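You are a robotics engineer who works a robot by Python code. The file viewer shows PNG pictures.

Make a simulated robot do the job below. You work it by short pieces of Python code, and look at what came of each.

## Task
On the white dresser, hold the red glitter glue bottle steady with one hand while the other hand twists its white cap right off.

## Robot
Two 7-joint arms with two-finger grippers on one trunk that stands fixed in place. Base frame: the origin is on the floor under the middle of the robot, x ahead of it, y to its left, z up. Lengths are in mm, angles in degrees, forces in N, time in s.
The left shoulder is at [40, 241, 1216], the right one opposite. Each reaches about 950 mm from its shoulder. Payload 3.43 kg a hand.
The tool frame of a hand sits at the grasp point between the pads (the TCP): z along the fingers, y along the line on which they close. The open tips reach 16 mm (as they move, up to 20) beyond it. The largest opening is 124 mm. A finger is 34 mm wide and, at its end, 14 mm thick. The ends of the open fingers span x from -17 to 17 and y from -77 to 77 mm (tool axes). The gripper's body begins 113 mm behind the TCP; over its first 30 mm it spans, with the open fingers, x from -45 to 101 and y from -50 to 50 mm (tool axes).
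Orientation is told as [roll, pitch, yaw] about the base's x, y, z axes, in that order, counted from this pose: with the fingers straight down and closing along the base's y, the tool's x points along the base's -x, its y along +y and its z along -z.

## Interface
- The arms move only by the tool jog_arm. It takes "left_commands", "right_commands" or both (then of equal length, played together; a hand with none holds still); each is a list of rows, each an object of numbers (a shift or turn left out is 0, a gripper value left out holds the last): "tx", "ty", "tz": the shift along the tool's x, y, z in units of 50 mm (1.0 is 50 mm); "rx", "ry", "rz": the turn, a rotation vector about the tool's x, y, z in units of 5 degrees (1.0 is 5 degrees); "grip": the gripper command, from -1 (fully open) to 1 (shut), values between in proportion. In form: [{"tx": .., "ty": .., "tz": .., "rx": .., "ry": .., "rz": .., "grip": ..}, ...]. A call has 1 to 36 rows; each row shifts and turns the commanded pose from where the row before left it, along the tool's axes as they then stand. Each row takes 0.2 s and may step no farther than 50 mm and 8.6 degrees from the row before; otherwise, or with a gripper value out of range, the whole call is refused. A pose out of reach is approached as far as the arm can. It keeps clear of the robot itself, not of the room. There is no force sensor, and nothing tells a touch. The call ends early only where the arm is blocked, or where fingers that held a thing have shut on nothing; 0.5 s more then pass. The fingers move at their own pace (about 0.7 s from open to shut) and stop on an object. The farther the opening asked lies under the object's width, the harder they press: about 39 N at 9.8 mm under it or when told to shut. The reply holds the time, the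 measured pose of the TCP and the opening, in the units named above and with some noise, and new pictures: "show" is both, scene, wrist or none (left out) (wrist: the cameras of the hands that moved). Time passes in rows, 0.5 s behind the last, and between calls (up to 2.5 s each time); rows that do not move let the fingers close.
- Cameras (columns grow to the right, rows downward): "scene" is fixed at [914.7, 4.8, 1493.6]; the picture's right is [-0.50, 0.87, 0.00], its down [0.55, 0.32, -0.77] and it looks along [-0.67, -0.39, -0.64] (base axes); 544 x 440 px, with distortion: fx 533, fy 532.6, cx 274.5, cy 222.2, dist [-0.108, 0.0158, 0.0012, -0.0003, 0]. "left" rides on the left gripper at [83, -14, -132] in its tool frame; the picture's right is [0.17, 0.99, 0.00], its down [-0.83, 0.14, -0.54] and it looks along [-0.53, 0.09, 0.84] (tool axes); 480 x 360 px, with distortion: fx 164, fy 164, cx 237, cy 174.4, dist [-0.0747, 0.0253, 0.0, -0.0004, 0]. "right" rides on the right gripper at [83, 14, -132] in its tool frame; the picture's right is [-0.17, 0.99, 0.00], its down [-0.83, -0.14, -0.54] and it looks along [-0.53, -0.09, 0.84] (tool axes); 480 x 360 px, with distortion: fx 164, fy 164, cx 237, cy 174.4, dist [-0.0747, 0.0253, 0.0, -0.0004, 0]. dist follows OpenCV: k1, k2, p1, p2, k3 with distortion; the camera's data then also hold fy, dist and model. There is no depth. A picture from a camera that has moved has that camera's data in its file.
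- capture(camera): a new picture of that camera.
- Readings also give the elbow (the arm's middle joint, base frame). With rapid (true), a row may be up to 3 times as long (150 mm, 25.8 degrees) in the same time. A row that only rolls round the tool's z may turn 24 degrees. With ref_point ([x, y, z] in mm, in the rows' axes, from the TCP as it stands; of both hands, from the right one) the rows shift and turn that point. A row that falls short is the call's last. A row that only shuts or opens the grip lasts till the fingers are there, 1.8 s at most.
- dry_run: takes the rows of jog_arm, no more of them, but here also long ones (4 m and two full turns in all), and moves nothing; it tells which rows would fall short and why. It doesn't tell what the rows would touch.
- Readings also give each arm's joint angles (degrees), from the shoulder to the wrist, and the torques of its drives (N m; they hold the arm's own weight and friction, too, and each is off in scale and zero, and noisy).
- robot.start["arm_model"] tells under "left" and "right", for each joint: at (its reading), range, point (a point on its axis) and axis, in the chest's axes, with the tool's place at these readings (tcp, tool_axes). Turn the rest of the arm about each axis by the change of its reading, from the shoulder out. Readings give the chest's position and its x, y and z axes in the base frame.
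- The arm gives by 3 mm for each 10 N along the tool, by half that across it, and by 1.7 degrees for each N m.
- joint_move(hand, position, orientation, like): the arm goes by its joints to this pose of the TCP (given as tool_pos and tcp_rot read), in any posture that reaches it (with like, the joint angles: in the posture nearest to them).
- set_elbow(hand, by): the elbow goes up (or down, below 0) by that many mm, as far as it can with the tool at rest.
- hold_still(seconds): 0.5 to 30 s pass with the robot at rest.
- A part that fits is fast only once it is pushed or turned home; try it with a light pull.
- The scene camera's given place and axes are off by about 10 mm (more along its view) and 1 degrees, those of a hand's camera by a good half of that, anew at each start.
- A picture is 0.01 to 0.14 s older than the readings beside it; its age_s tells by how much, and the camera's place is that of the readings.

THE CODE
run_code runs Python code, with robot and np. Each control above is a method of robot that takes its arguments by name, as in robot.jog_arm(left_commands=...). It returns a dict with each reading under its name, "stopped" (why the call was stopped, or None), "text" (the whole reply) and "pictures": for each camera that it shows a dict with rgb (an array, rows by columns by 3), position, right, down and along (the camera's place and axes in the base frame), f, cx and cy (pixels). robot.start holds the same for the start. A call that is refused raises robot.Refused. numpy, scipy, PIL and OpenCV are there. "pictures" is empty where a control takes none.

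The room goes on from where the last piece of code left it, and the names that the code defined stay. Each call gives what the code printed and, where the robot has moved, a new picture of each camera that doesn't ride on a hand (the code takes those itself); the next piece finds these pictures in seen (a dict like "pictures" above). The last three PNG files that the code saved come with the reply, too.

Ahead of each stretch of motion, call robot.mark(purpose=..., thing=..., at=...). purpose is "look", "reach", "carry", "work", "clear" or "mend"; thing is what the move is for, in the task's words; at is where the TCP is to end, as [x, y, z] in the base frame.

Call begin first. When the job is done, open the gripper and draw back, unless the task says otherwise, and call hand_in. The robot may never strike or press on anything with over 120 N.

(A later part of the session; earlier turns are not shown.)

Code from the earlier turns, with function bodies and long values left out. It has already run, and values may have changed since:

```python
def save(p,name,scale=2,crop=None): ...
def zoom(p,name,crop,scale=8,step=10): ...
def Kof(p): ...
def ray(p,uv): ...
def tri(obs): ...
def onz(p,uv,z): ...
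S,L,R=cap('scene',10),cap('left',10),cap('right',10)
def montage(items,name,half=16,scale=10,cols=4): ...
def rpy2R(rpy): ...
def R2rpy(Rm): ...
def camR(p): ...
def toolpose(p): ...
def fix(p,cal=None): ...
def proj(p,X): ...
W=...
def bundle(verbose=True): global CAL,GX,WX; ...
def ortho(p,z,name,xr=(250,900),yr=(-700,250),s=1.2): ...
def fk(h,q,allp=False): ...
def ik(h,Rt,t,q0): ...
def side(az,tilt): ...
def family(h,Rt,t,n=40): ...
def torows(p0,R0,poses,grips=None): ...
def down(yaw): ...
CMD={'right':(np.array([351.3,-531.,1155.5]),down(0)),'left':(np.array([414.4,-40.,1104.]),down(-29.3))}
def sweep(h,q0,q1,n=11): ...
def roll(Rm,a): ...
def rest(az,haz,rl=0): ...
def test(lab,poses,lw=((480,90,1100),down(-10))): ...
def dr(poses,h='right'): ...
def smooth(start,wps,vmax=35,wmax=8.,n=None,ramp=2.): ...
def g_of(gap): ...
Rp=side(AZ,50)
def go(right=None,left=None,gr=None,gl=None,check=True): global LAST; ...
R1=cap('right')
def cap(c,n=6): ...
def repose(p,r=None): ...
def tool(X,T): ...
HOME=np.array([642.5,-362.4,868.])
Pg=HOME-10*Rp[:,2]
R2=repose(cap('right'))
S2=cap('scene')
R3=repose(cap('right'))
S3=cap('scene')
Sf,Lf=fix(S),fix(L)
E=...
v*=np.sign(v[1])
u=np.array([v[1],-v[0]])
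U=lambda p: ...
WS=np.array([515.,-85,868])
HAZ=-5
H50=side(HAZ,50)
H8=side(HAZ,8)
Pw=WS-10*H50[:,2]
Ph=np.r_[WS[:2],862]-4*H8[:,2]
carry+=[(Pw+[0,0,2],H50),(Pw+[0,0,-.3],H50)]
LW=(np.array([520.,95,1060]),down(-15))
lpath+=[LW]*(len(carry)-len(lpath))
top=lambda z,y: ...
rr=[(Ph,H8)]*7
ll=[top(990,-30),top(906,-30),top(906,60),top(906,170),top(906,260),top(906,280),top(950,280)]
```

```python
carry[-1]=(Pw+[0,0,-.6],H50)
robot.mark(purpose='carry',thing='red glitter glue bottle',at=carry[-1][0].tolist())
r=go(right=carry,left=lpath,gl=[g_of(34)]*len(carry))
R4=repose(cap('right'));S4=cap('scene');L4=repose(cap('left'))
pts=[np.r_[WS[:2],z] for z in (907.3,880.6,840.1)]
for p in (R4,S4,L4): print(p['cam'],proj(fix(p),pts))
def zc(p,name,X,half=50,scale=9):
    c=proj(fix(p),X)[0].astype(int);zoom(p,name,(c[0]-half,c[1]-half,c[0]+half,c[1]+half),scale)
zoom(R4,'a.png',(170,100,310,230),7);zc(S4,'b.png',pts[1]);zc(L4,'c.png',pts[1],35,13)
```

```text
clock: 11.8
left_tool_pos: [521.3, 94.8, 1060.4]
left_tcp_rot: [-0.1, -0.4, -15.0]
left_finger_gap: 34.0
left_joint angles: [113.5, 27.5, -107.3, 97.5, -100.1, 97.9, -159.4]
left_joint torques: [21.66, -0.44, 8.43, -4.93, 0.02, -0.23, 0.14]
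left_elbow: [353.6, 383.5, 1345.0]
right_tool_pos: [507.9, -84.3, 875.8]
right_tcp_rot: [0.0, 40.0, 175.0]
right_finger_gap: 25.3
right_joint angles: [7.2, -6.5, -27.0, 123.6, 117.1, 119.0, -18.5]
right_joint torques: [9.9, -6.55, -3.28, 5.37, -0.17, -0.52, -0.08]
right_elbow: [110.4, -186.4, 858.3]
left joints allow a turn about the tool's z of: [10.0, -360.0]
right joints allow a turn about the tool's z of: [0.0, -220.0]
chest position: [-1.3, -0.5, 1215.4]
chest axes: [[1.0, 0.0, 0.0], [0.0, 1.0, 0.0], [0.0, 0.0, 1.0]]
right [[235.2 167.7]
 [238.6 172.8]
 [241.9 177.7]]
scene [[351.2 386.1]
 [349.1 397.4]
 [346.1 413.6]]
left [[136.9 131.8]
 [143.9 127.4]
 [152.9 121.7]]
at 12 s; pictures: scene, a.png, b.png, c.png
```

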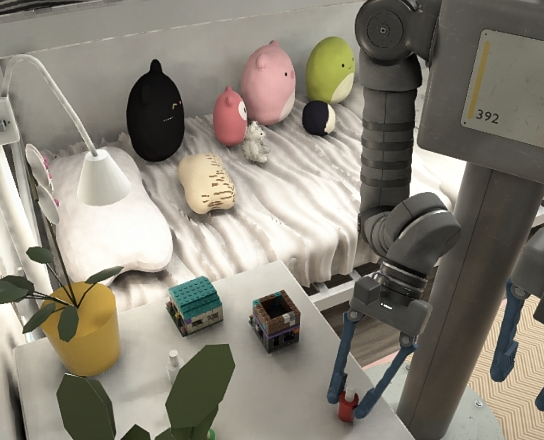

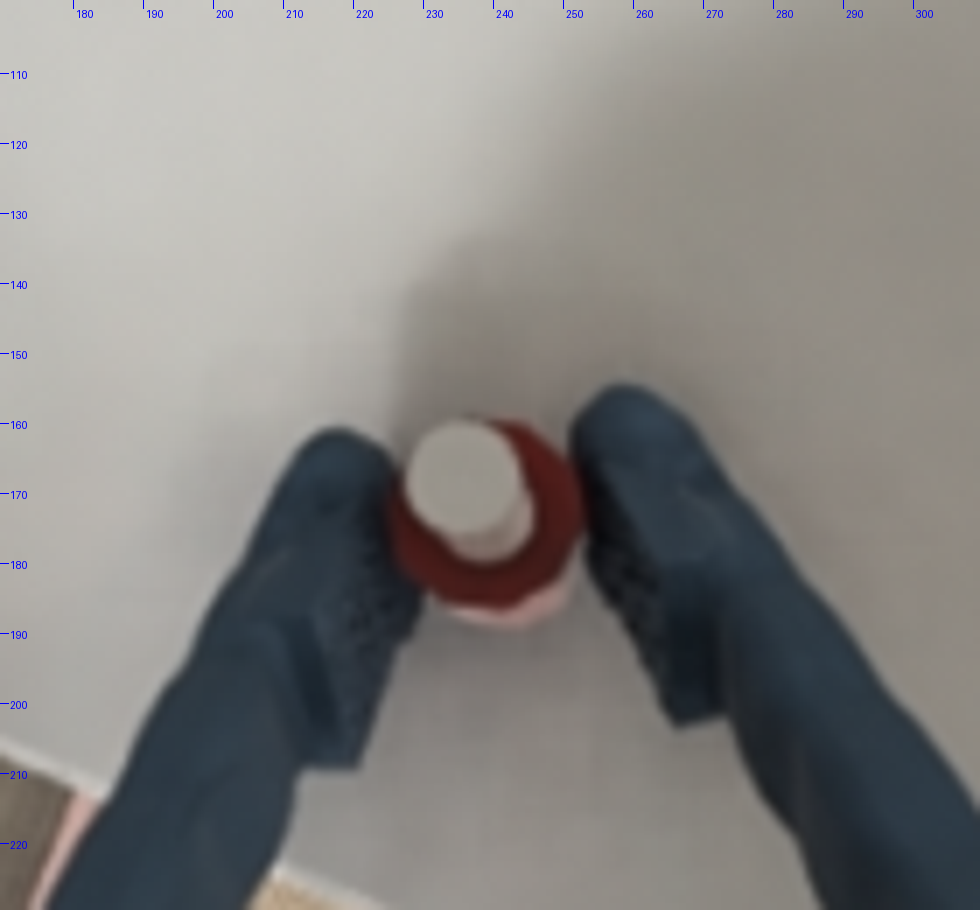

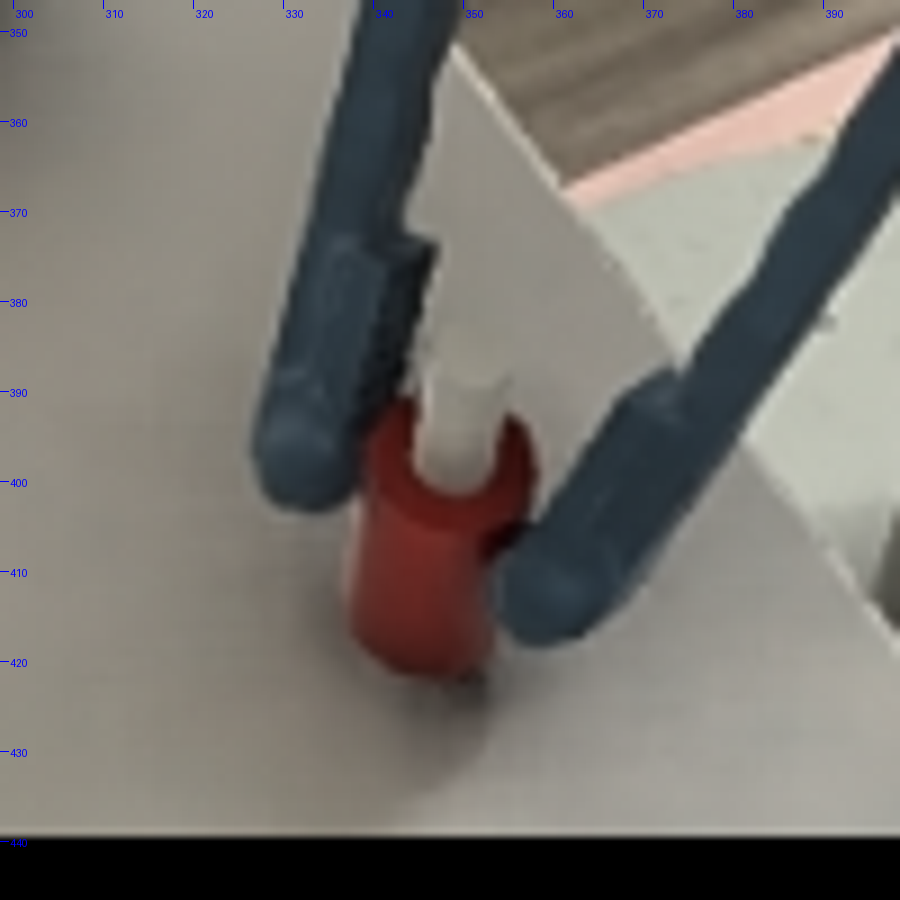

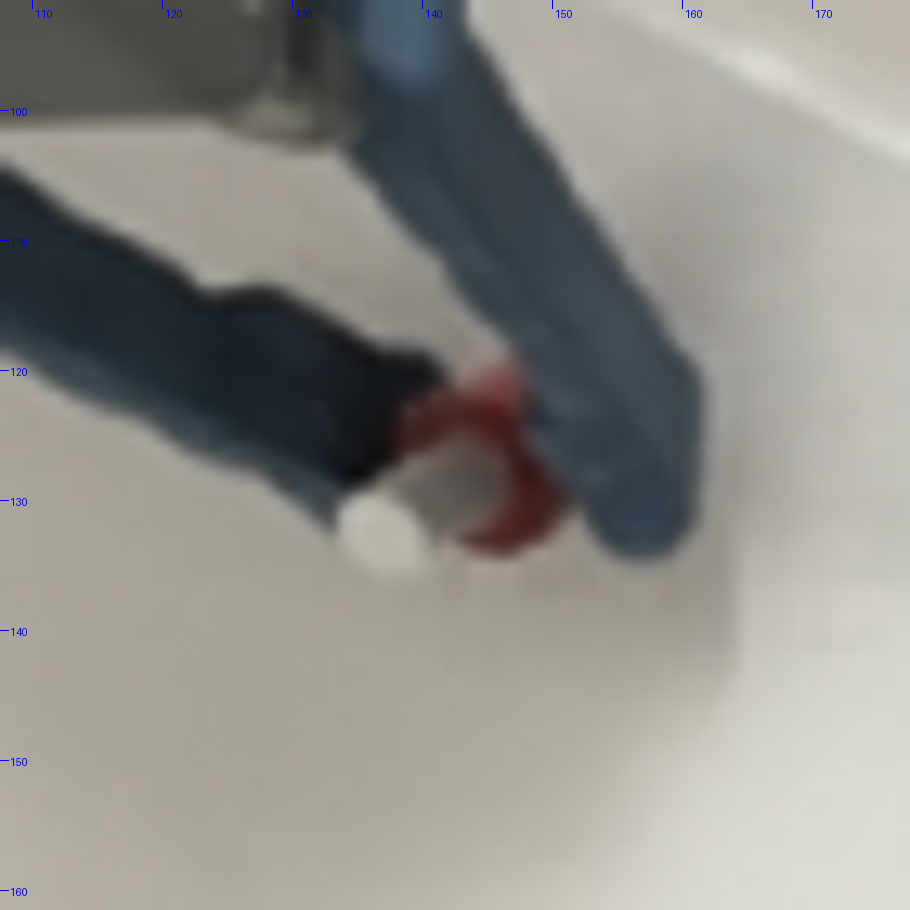

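```python
Ph=np.r_[WS[:2],861.5]-4*H8[:,2]
rp=[CMD['right']]*2+smooth(CMD['right'],[(Ph,H8)],wmax=7.5,ramp=1.5)
lp=[CMD['left']]*4+smooth(CMD['left'],[((517,-30,1000),down(-22)),top(960,-25)],vmax=30,ramp=1.5)
n=max(len(rp),len(lp));rp+=[rp[-1]]*(n-len(rp));lp+=[lp[-1]]*(n-len(lp))
for a,b in zip(rp,lp): print(a[0]+a[1]@[88,14,-135],b[0],b[0]+b[1]@[88,-14,-135])
robot.mark(purpose='reach',thing='red glitter glue bottle (low hold) and its white cap',at=Ph.tolist())
r=go(right=rp,left=lp,gr=[g_of(39)]*n)
R5=repose(cap('right'));S5=cap('scene');L5=repose(cap('left'))
for p in (R5,S5,L5): print(p['cam'],proj(fix(p),pts))
zc(R5,'a.png',pts[1],70,7);zc(S5,'b.png',pts[0],60,8);zc(L5,'c.png',pts[1],60,8)
```

```text
[ 488.1  -96.7 1035. ] [ 520.   95. 1060.] [ 431.4  104.3 1195. ]
[ 488.1  -96.7 1035. ] [ 520.   95. 1060.] [ 431.4  104.3 1195. ]
[ 478.6  -95.9 1032.5] [ 520.   95. 1060.] [ 431.4  104.3 1195. ]
[ 460.   -94.2 1025.6] [ 520.   95. 1060.] [ 431.4  104.3 1195. ]
[ 442.1  -92.7 1016.4] [ 519.8   81.1 1055. ] [ 431.3   91.5 1190. ]
[ 425.2  -91.2 1005. ] [ 519.2   53.7 1043.9] [ 431.    66.4 1178.9]
[409.5 -89.8 991.6] [ 518.6   26.9 1031.3] [ 430.7   42.  1166.3]
[395.3 -88.6 976.3] [ 517.9    0.7 1017.6] [ 430.5   18.1 1152.6]
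[388.9 -88.  968. ] [ 517.1  -25.  1003. ] [ 430.2   -5.4 1138. ]
[388.9 -88.  968. ] [516.4 -49.9 987. ] [ 429.9  -28.3 1122. ]
[388.9 -88.  968. ] [515.5 -73.5 969.3] [ 429.5  -50.  1104.3]
[388.9 -88.  968. ] [515. -85. 960.] [ 429.3  -60.5 1095. ]
clock: 15.3
left_tool_pos: [515.3, -84.4, 961.4]
left_tcp_rot: [-0.2, -0.1, -24.7]
left_finger_gap: 34.0
left_joint angles: [101.3, 1.6, -106.9, 80.0, -102.2, 90.4, -156.6]
left_joint torques: [22.56, 1.7, 8.44, -4.18, -0.04, -0.31, 0.18]
left_elbow: [403.6, 222.6, 1280.0]
right_tool_pos: [511.3, -84.1, 862.6]
right_tcp_rot: [0.7, 82.1, 175.9]
right_finger_gap: 38.9
right_joint angles: [-9.7, 6.0, -36.2, 114.6, 99.8, 53.9, 48.5]
right_joint torques: [6.13, -4.93, -3.19, 7.89, -0.63, -0.39, -0.13]
right_elbow: [3.8, -259.9, 848.2]
left joints allow a turn about the tool's z of: [10.0, -350.0]
right joints allow a turn about the tool's z of: [120.0, -220.0]
chest position: [-1.3, -0.5, 1215.4]
chest axes: [[1.0, 0.0, 0.0], [0.0, 1.0, 0.0], [0.0, 0.0, 1.0]]
right [[231.3 135.3]
 [236.9 162.5]
 [243.3 193.5]]
scene [[351.2 386.1]
 [349.1 397.4]
 [346.1 413.6]]
left [[234.2 147.2]
 [234.6 139.4]
 [235.  130.1]]
at 15 s; pictures: scene, a.png, b.png, c.png
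```

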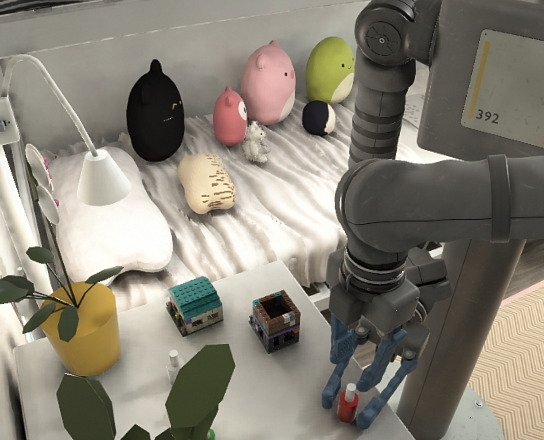

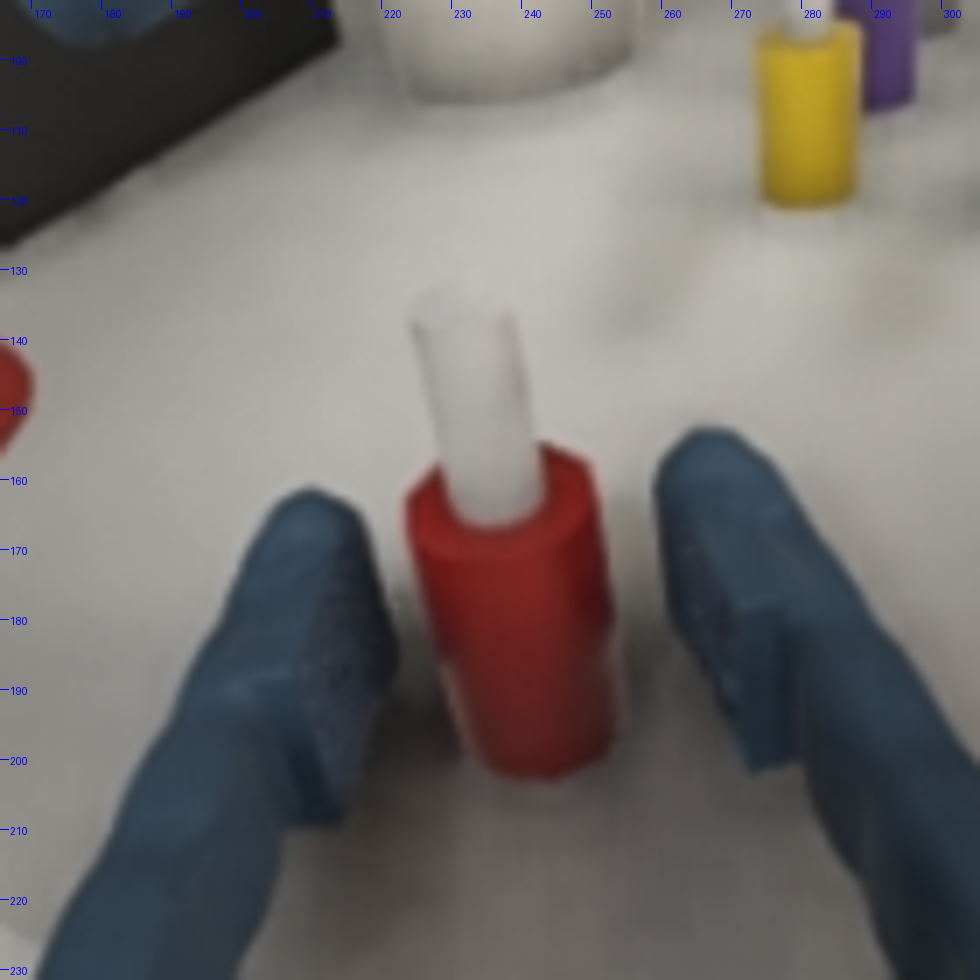

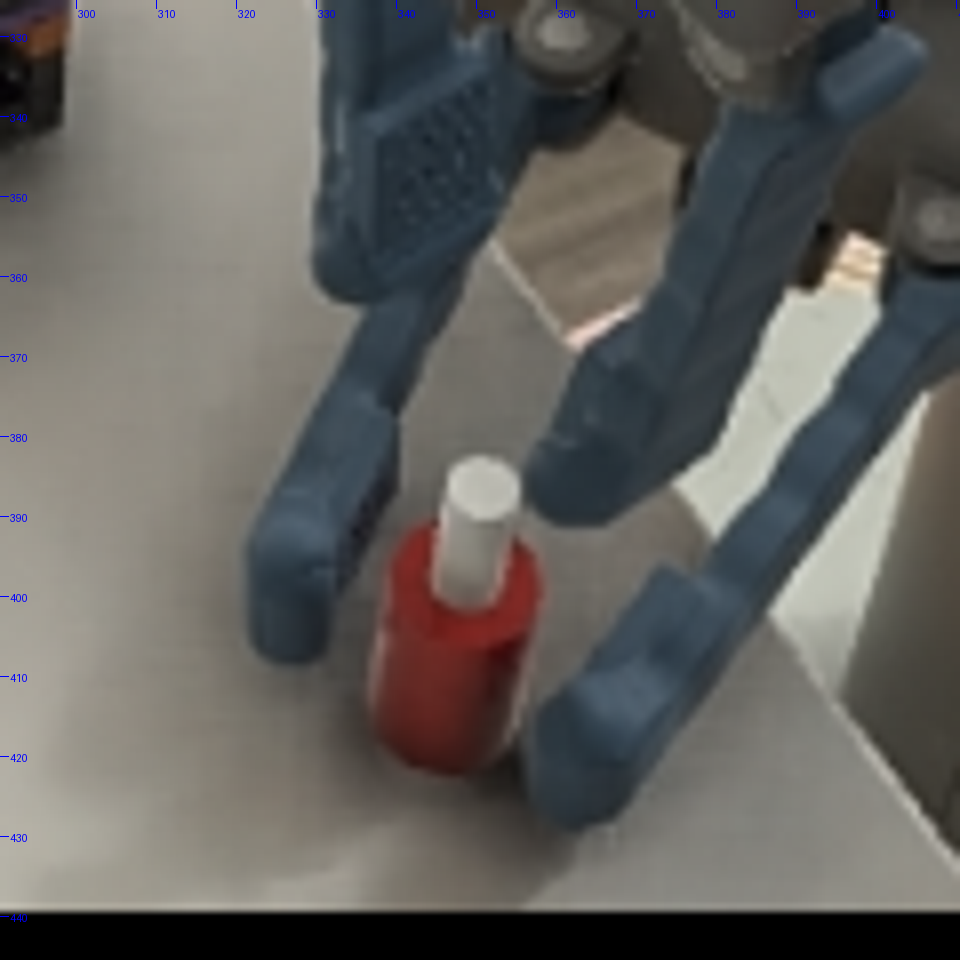

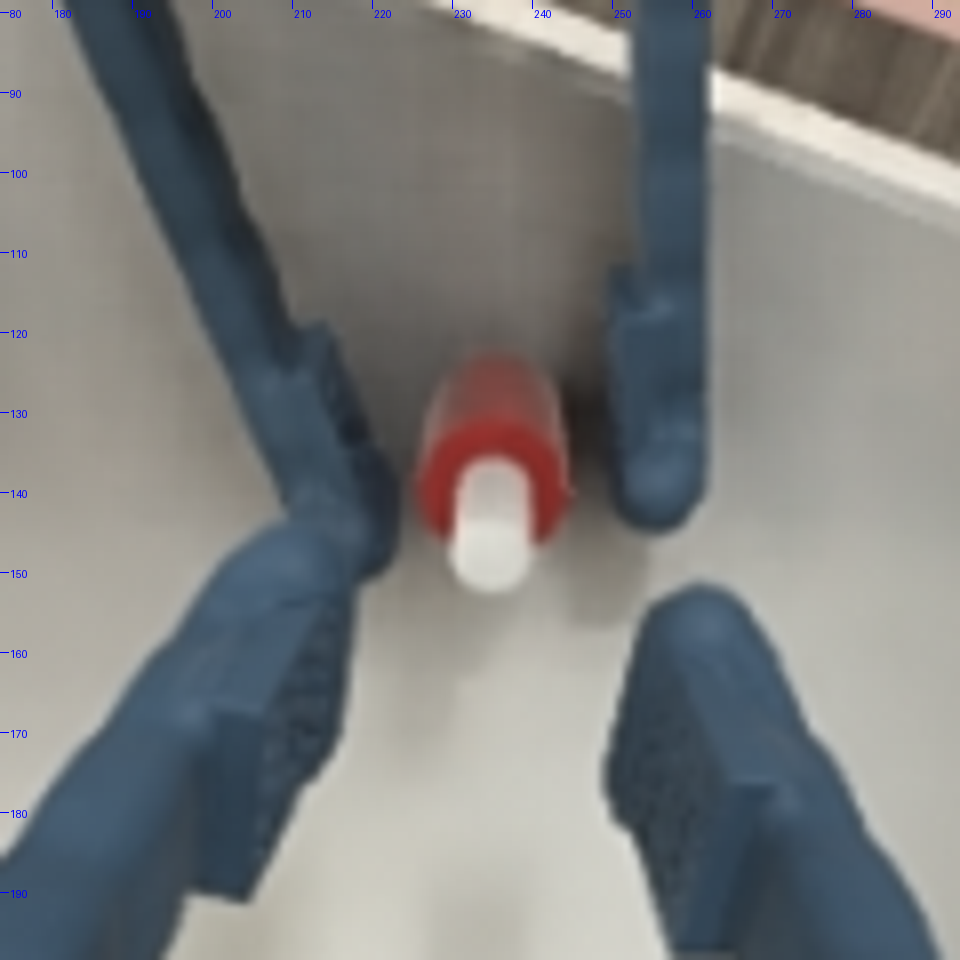

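```python
W['cap2']=[(S5,(350.8,386.3),.4),(L5,(234.7,147.6),.4),(R5,(231.3,135.8),.7),(L4,(136.8,132.6),.4)]
W['sh2']=[(S5,(348.7,398),.4),(L5,(235,140),.4),(R5,(236.7,162.5),.4),(L4,(144.2,128.2),.5)]
bundle(False);print(WX['cap2'],WX['sh2'],WX['base'])
C=(WX['cap2'][:2]+WX['sh2'][:2])/2
top=lambda z,y:(np.r_[C,z],down(y))
lp=smooth(CMD['left'],[top(905.5,-25)],vmax=14,ramp=1.5)
robot.mark(purpose='reach',thing='white cap',at=lp[-1][0].tolist())
r=go(right=[CMD['right']]*len(lp),left=lp,gr=[1]*len(lp))
def look3(X=None):
    a,b,c=repose(cap('right')),cap('scene'),repose(cap('left'))
    pts=[np.r_[C,z] for z in (907.3,880.6,840.1)]
    for p in (a,b,c): print(p['cam'],proj(fix(p),pts).ravel())
    X=pts[1]+[0,0,12] if X is None else X
    zc(a,'a.png',X,60,8);zc(b,'b.png',X,48,10);zc(c,'c.png',X,48,10);return a,b,c
R6,S6,L6=look3()
```

```text
cap right [0.3 1.2]
clear left [-0.1  1. ]
[516.  -85.  906.6] [516.4 -84.8 879.8] [ 642.9 -362.4  839.2]
clock: 16.7
left_tool_pos: [514.9, -85.2, 906.3]
left_tcp_rot: [-0.3, -0.1, -24.7]
left_finger_gap: 34.0
left_joint angles: [96.3, 0.8, -109.3, 79.0, -104.6, 85.8, -154.3]
left_joint torques: [23.21, -0.07, 7.53, -3.57, -0.05, -0.32, 0.17]
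left_elbow: [405.7, 218.3, 1244.9]
right_tool_pos: [511.3, -84.2, 862.7]
right_tcp_rot: [0.7, 82.1, 175.9]
right_finger_gap: 21.2
right_joint angles: [-9.7, 6.0, -36.2, 114.6, 99.8, 53.9, 48.5]
right_joint torques: [4.78, -3.84, -3.66, 7.38, -0.65, -0.44, -0.02]
right_elbow: [3.8, -259.9, 848.2]
left joints allow a turn about the tool's z of: [10.0, -350.0]
right joints allow a turn about the tool's z of: [120.0, -220.0]
chest position: [-1.3, -0.5, 1215.4]
chest axes: [[1.0, 0.0, 0.0], [0.0, 1.0, 0.0], [0.0, 0.0, 1.0]]
right [231.  134.8 236.6 162.  243.  193.1]
scene [350.9 386.2 348.8 397.5 345.8 413.7]
left [234.2 171.6 234.6 158.5 235.1 144.1]
at 17 s; pictures: scene, a.png, b.png, c.png
```

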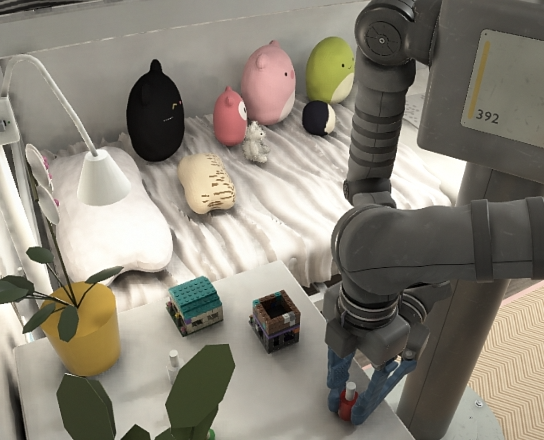

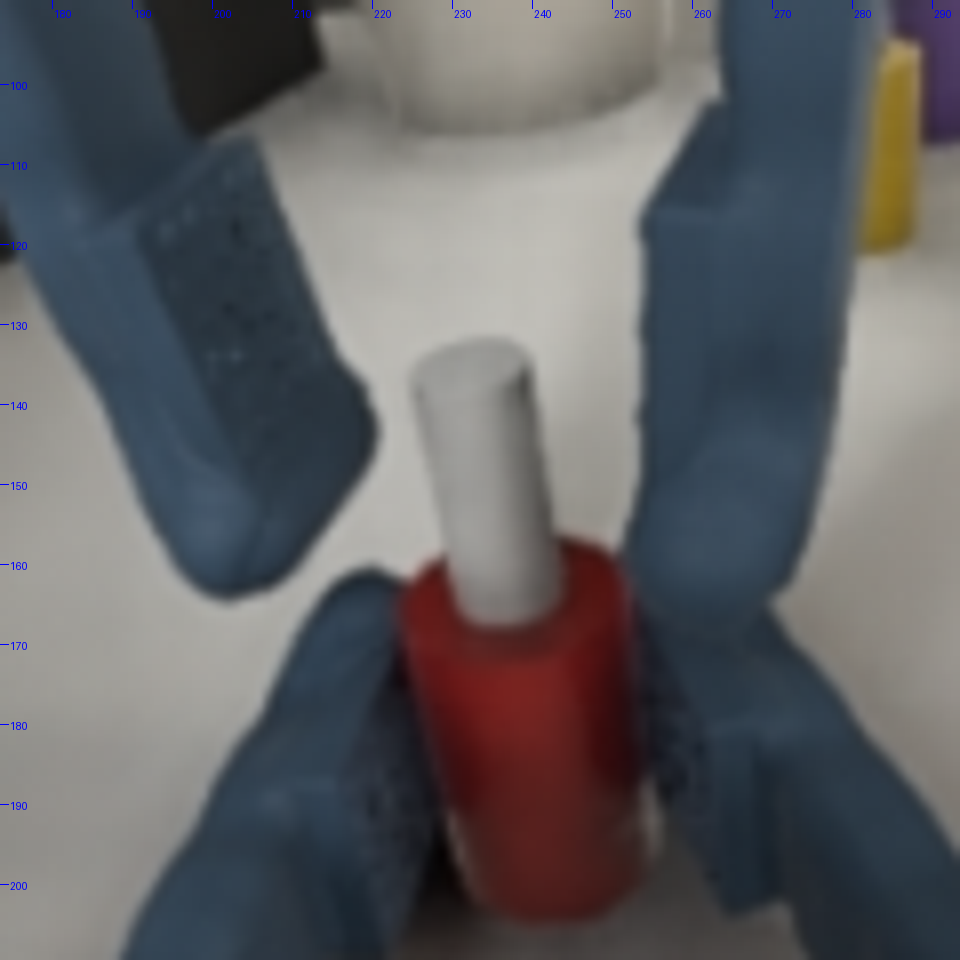

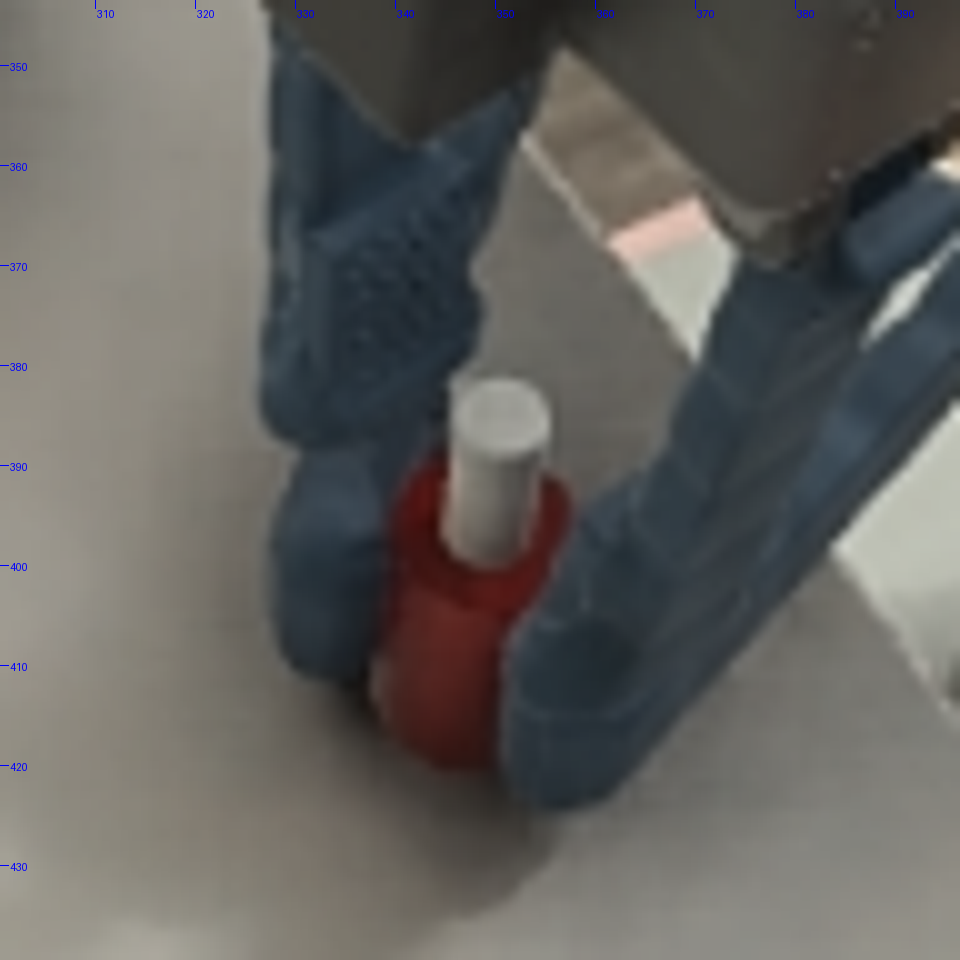

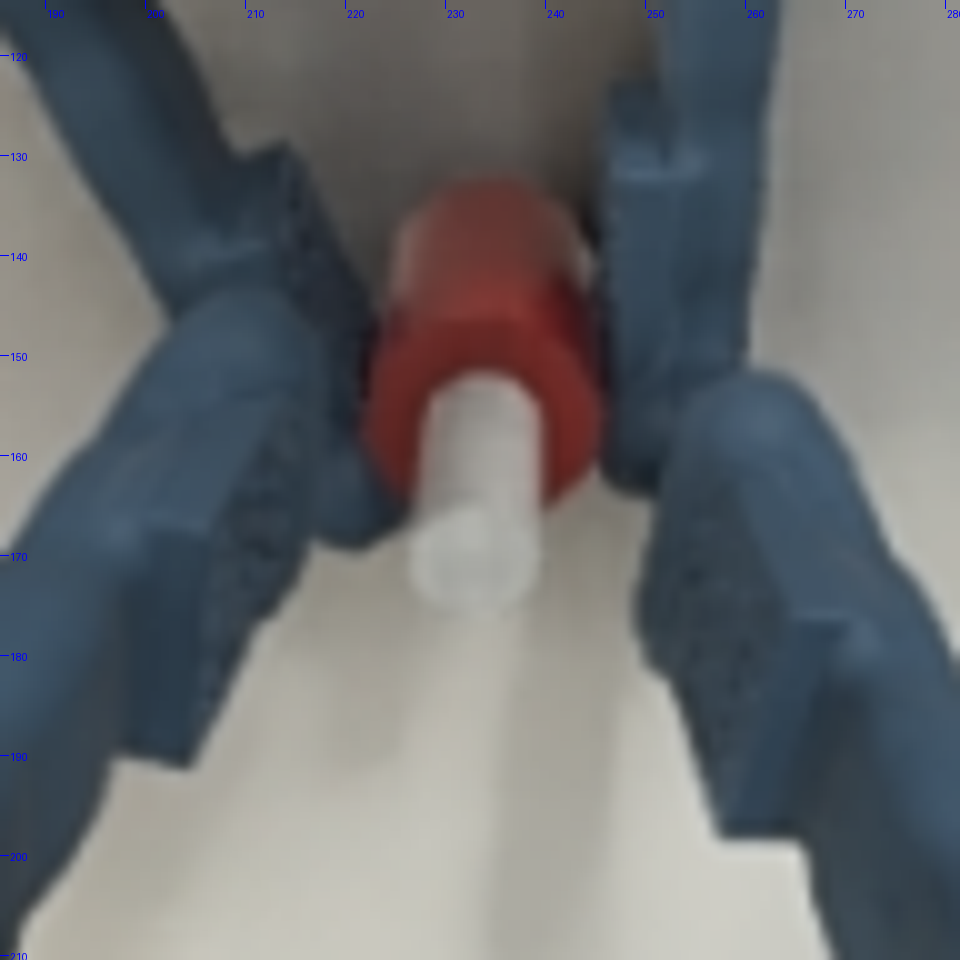

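```python
a,b,c=fix(R6),fix(S6),fix(L6);TL=toolpose(L6)
ct,e=tri([(b,(350.6,385.2)),(c,(233,170)),(a,(232.3,135.3))]);print(ct,e,tool(ct,TL))
sh,e=tri([(b,(348.7,396.3)),(c,(233.7,156.8)),(a,(237.5,163.5))]);print(sh,e,tool(sh,TL))
for o in ([(c,(204.3,191.3)),(a,(262,102))],[(c,(257.3,198.3)),(a,(205,106.3))]):
    X,e=tri(o);print(X,e,tool(X,TL))
for uv,z in (((233,170),ct[2]),((233.7,156.8),sh[2])): print('left only',tool(onz(c,uv,z),TL))
print(TL[1],CMD['left'][0],GX)
```

```text
[514.7 -85.8 907.1] [array([ 0.1, -0.1]), array([-0.1,  0.4]), array([-0. ,  0.4])] [ 0.6 -1.1 -1.2]
[514.2 -85.5 880.2] [array([0.2, 0.1]), array([-0.2,  0.1]), array([ 0.1, -0. ])] [ 1.2 -1.  25.6]
[ 516.8 -111.5  927.3] [array([ 0.1, -0. ]), array([ 0.1, -0. ])] [-12.1 -23.7 -21.4]
[536.8 -68.8 927. ] [array([ 0.2, -0.1]), array([ 0.2, -0.1])] [-12.4  23.5 -21.2]
left only [ 1.  -1.1 -1.2]
left only [ 1.3 -0.9 25.6]
[515.8 -85.  905.8] [516.2 -84.9 905.5] {'piv': array([  13.7,   38.2, -104.7]), 'k': array([ 12.7,  56.1, -21.7]), 'tip': array([15.8, 71.3, 13.7]), 'end': array([ 0. , 70.3, 16.2])}
at 17 s; pictures: none, as the robot has not moved
```

```python
C=CMD['left'][0][:2]+[-1.4,-.65]
robot.mark(purpose='work',thing='white cap',at=[*map(float,C),906.])
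r=go(left=[top(905.5,-25),top(905.5,-25)],gl=[1,1])
R7,S7,L7=look3()
assert 8<r['left_finger_gap']<16
ys=np.cumsum([6,12,16,16,16,16,16,12])
r=go(left=[top(905.5+y/360*2,-25+y) for y in ys])
R8,S8,L8=look3()
def cmp(name,*ps,half=36,scale=6,X=None):
    X=np.r_[C,888] if X is None else X
    montage([(p,proj(fix(p),X)[0],p['cam']) for p in ps],name,half=half,scale=scale,cols=3)
cmp('d.png',R7,S7,L7,R8,S8,L8)
```

```text
clock: 17.5
left_tool_pos: [513.5, -87.0, 905.7]
left_tcp_rot: [-0.2, -0.1, -24.7]
left_finger_gap: 11.5
left_joint angles: [96.3, 0.7, -109.4, 79.1, -104.6, 85.8, -154.1]
left_joint torques: [23.76, -0.16, 8.25, -4.02, 0.06, -0.19, 0.15]
left_elbow: [406.0, 215.4, 1247.8]
right_tool_pos: [511.3, -84.1, 862.7]
right_tcp_rot: [1.4, 82.1, 176.4]
right_finger_gap: 21.2
right_joint angles: [-9.7, 6.0, -36.2, 114.6, 99.8, 53.9, 48.5]
right_joint torques: [5.2, -4.56, -2.85, 7.62, -0.58, -0.37, -0.05]
right_elbow: [3.8, -259.9, 848.2]
left joints allow a turn about the tool's z of: [10.0, -350.0]
chest position: [-1.3, -0.5, 1215.4]
chest axes: [[1.0, 0.0, 0.0], [0.0, 1.0, 0.0], [0.0, 0.0, 1.0]]
right [232.1 135.4 237.6 162.7 243.9 193.9]
scene [350.9 385.2 348.8 396.6 345.8 412.7]
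left [234.5 171.7 234.9 158.6 235.3 144.1]
clock: 19.7
left_tool_pos: [514.1, -86.0, 906.3]
left_tcp_rot: [-0.1, 0.2, 85.0]
left_finger_gap: 11.0
left_joint angles: [90.9, 2.3, -101.8, 79.2, -115.0, 93.9, -46.7]
left_joint torques: [23.3, -0.59, 8.81, -2.47, -0.18, -0.67, 0.17]
left_elbow: [406.7, 225.6, 1215.6]
right_tool_pos: [511.7, -84.5, 862.6]
right_tcp_rot: [1.0, 82.1, 176.2]
right_finger_gap: 21.2
right_joint angles: [-9.6, 6.0, -36.2, 114.6, 99.9, 53.9, 48.5]
right_joint torques: [5.11, -5.44, -4.28, 7.34, -0.48, -0.52, -0.06]
right_elbow: [4.7, -260.5, 850.3]
left joints allow a turn about the tool's z of: [120.0, -240.0]
chest position: [-1.3, -0.5, 1215.4]
chest axes: [[1.0, 0.0, 0.0], [0.0, 1.0, 0.0], [0.0, 0.0, 1.0]]
right [231.7 135.6 237.3 162.9 243.6 194.1]
scene [350.9 385.2 348.8 396.6 345.8 412.7]
left [232.9 171.  233.4 158.1 234.  143.8]
at 20 s; pictures: scene, b.png, c.png, d.png
```

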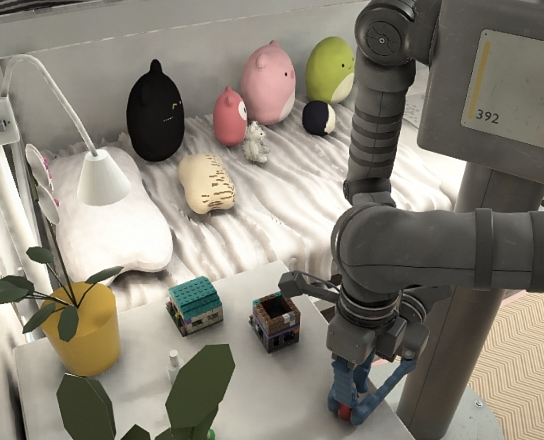

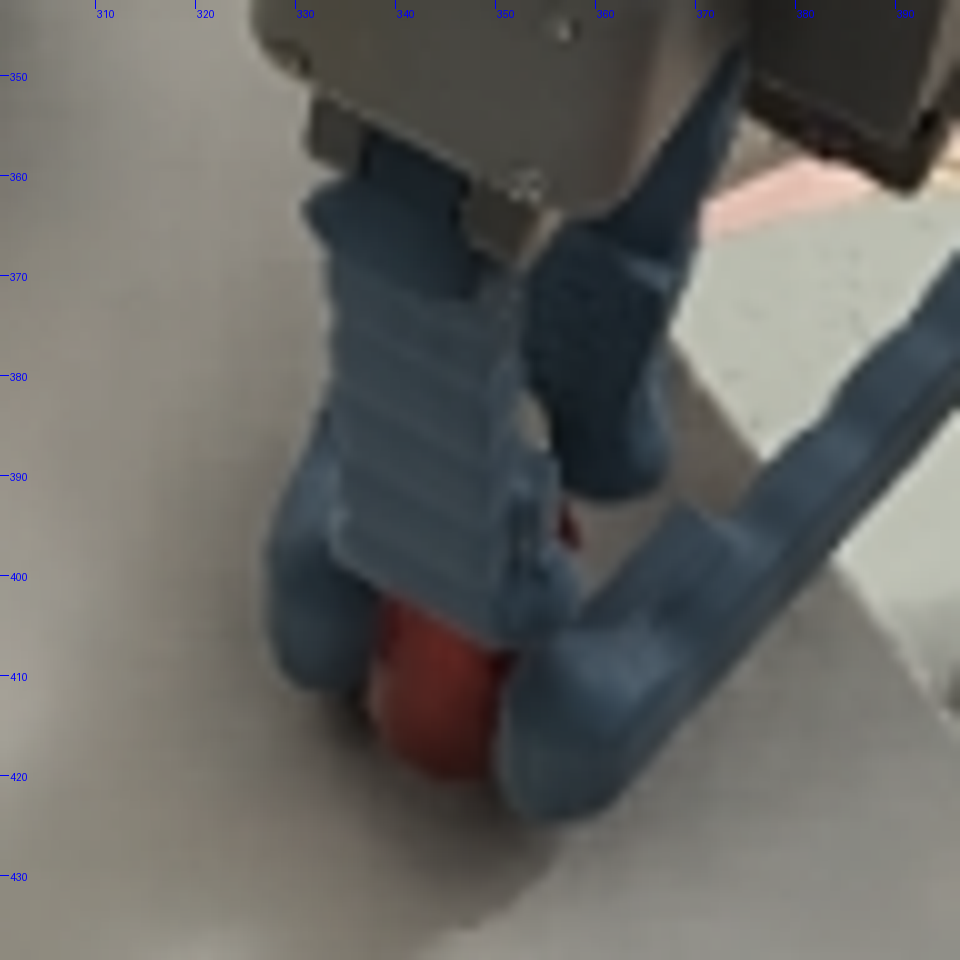

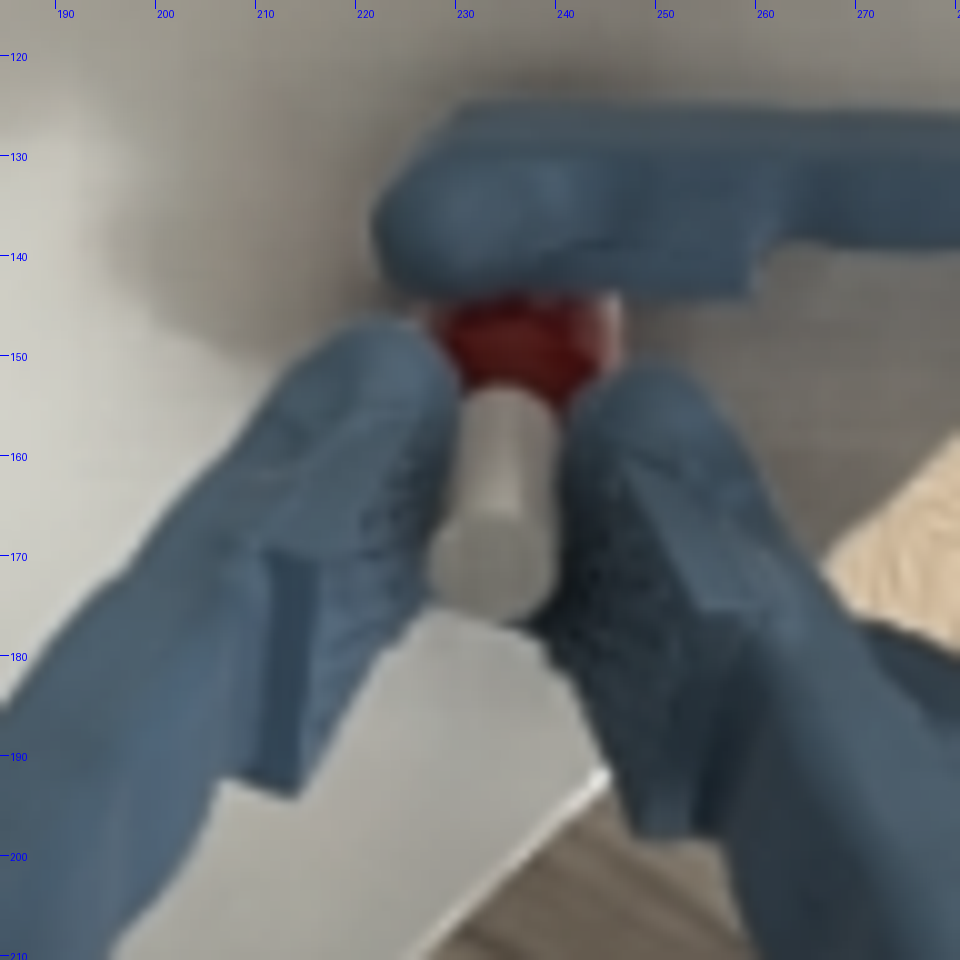

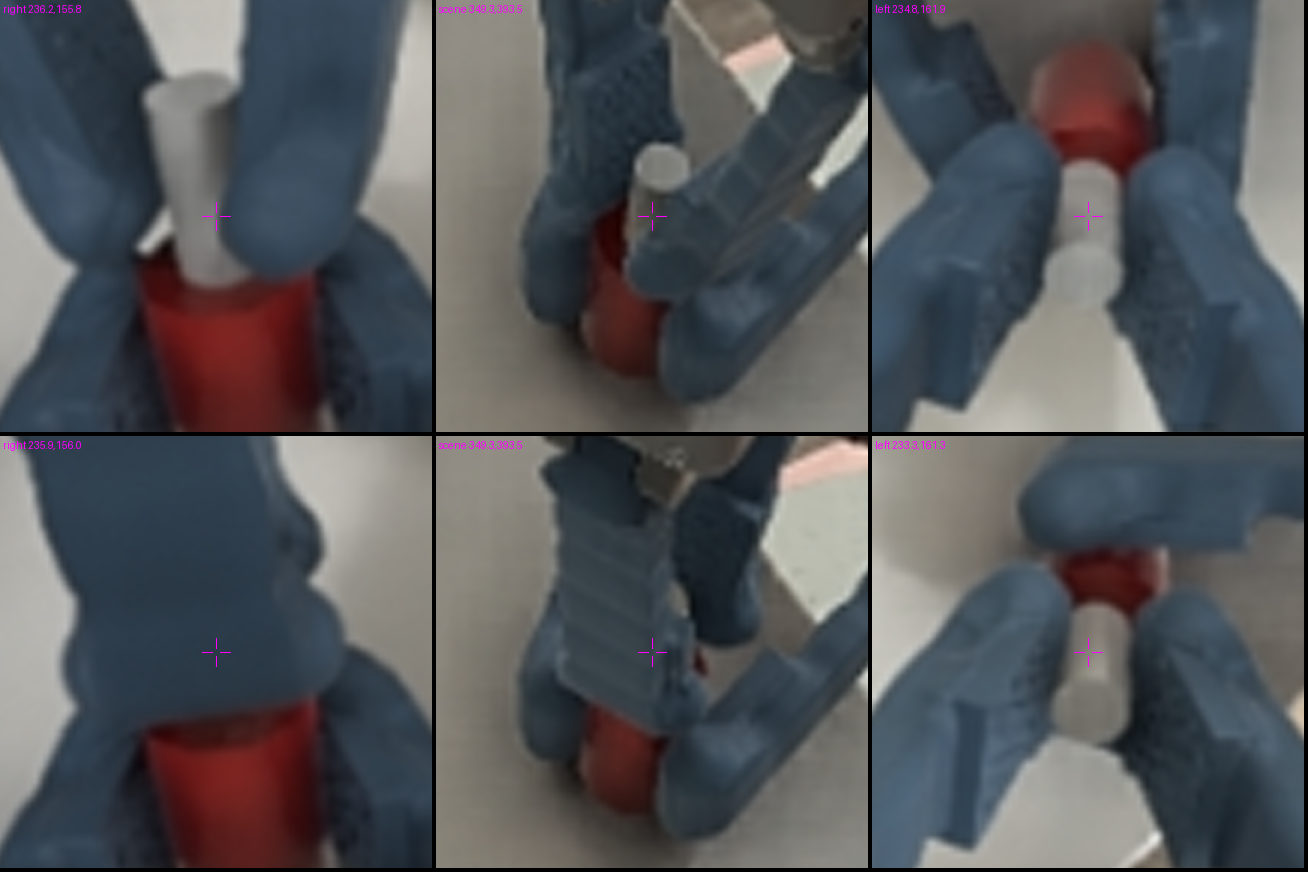

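```python
ys=110+np.cumsum([10,18,18,18,16,10])
r=go(left=[top(905.5+y/360*2,-25+y) for y in ys])
R9,S9,L9=look3()
cmp('d.png',R7,S7,L7,R9,S9,L9)
montage([(p,(237,155),'') for p in (R6,R7,R9)],'c.png',half=28,scale=9,cols=3)
```

```text
clock: 21.5
left_tool_pos: [514.1, -85.9, 907.2]
left_tcp_rot: [-0.2, 0.0, 175.3]
left_finger_gap: 10.5
left_joint angles: [84.0, 2.9, -92.2, 78.9, -128.5, 104.7, 38.6]
left_joint torques: [23.39, -2.18, 9.25, -1.88, -0.22, -0.73, 0.21]
left_elbow: [402.4, 228.2, 1178.7]
right_tool_pos: [511.7, -84.6, 862.6]
right_tcp_rot: [1.2, 82.1, 176.3]
right_finger_gap: 21.2
right_joint angles: [-9.6, 6.0, -36.2, 114.6, 99.8, 53.9, 48.5]
right_joint torques: [5.3, -5.65, -4.41, 7.29, -0.35, -0.62, -0.11]
right_elbow: [4.7, -260.5, 850.3]
left joints allow a turn about the tool's z of: [210.0, -150.0]
chest position: [-1.3, -0.5, 1215.4]
chest axes: [[1.0, 0.0, 0.0], [0.0, 1.0, 0.0], [0.0, 0.0, 1.0]]
right [231.6 135.6 237.2 162.9 243.5 194.1]
scene [350.9 385.2 348.8 396.6 345.8 412.7]
left [232.7 170.1 233.3 157.3 234.  143.1]
at 22 s; pictures: scene, b.png, d.png, c.png
```

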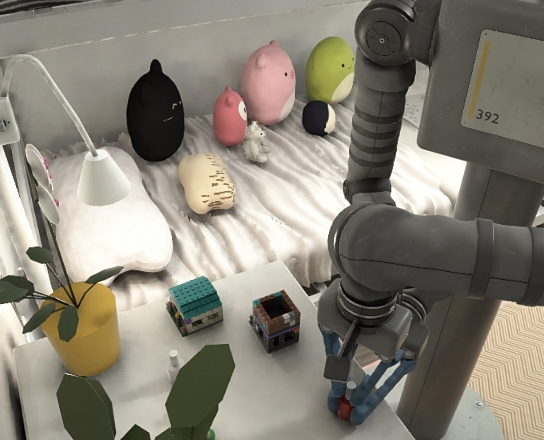

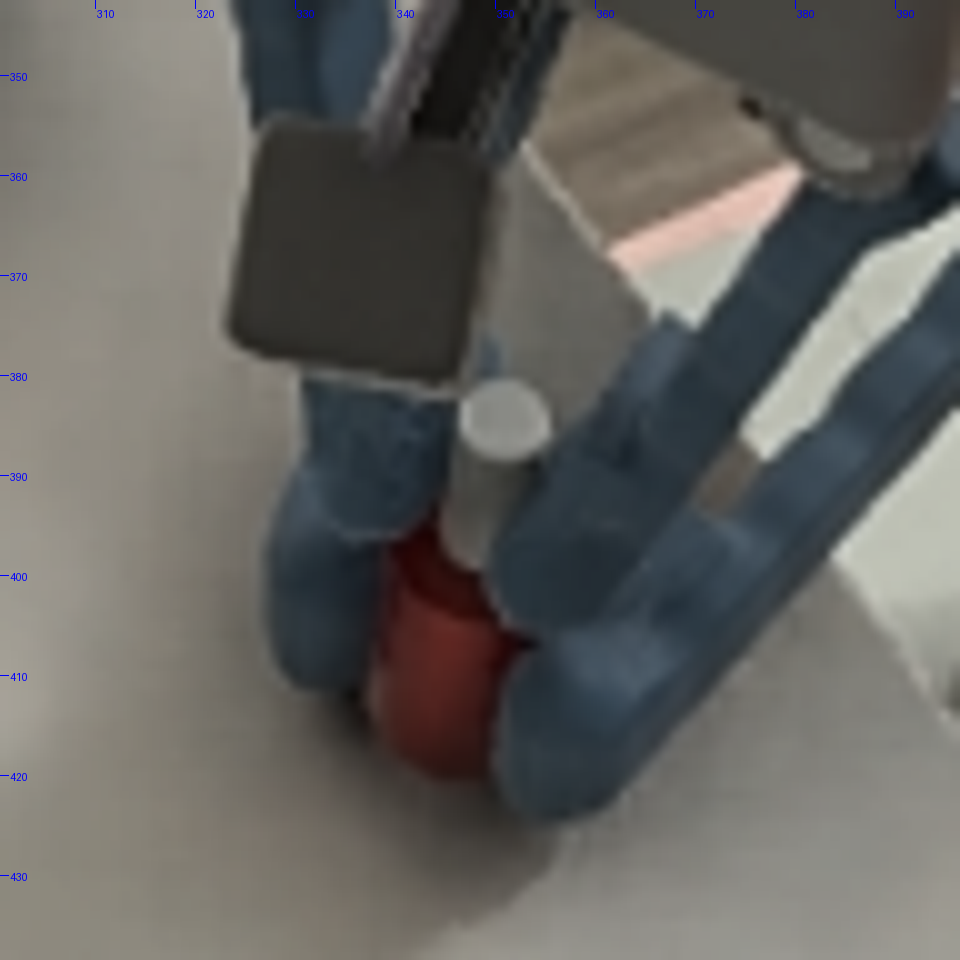

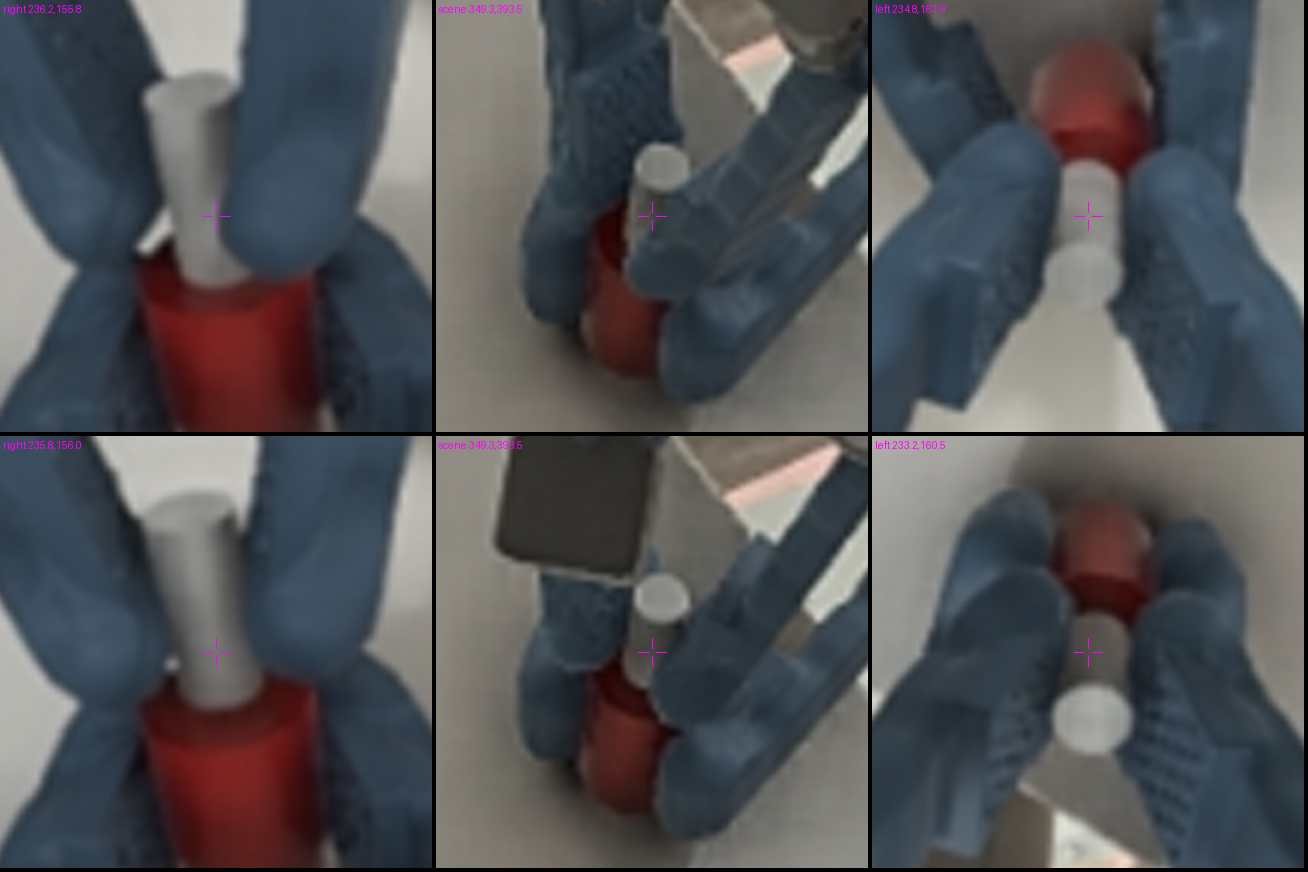

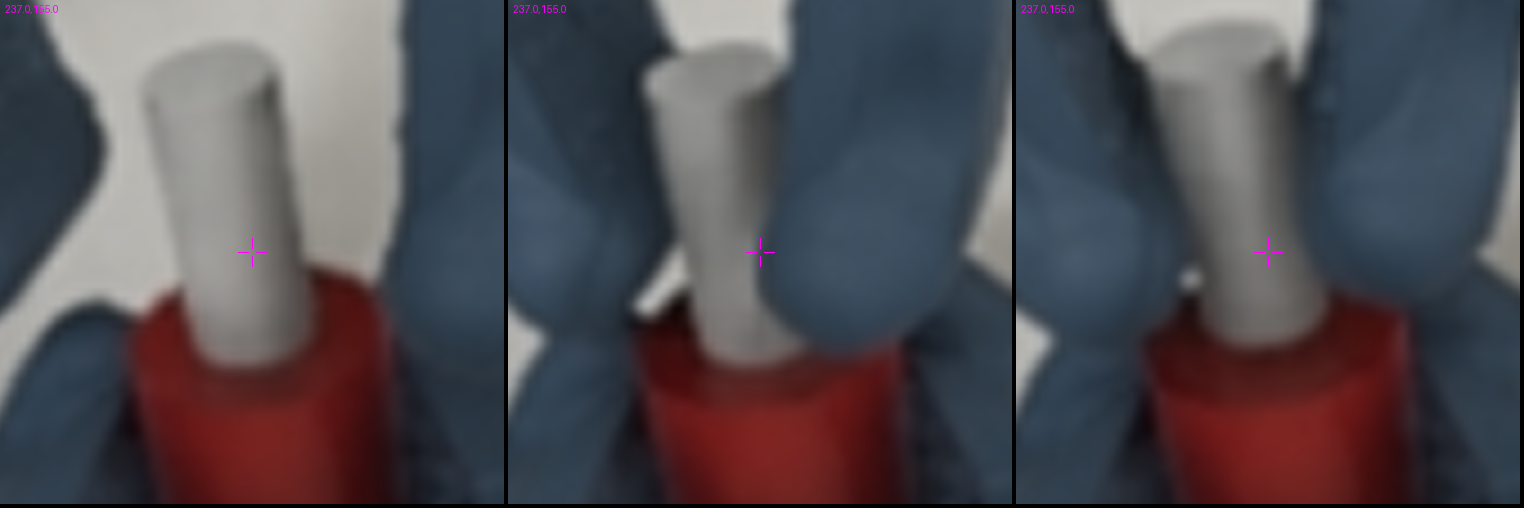

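```python
ys=200+np.cumsum([10,20,20,20,20,20,18,10])
zz=lambda y:905.5+y/360*3.7
r=go(left=[top(zz(y),-25+y) for y in ys]+[top(zz(ys[-1])+d,-25+ys[-1]) for d in (1.5,3.5)])
R10,S10,L10=look3()
cmp('d.png',R9,S9,L9,R10,S10,L10)
montage([(p,(237,165),'') for p in (R7,R9,R10)],'c.png',half=42,scale=6,cols=3)
print(CMD['left'][0])
```

```text
clock: 24.0
left_tool_pos: [514.8, -85.9, 913.2]
left_tcp_rot: [0.1, 0.0, -47.1]
left_finger_gap: 10.5
left_joint angles: [74.6, 2.1, -78.4, 79.0, -148.7, 120.5, 165.9]
left_joint torques: [23.61, -2.37, 8.47, 0.76, -0.01, -0.19, 0.11]
left_elbow: [396.9, 226.2, 1121.7]
right_tool_pos: [511.5, -84.2, 862.7]
right_tcp_rot: [0.7, 82.1, 175.9]
right_finger_gap: 21.2
right_joint angles: [-9.7, 6.0, -36.2, 114.6, 99.8, 53.9, 48.5]
right_joint torques: [4.67, -4.99, -3.72, 6.72, -0.65, -0.33, -0.03]
right_elbow: [1.4, -260.5, 853.0]
left joints allow a turn about the tool's z of: [350.0, -10.0]
chest position: [-1.3, -0.5, 1215.4]
chest axes: [[1.0, 0.0, 0.0], [0.0, 1.0, 0.0], [0.0, 0.0, 1.0]]
right [232.  135.5 237.5 162.8 243.9 194. ]
scene [350.9 385.2 348.8 396.6 345.8 412.7]
left [233.2 167.4 233.6 155.3 234.1 141.7]
[514.8 -85.5 912.5]
at 24 s; pictures: scene, b.png, d.png, c.png
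```

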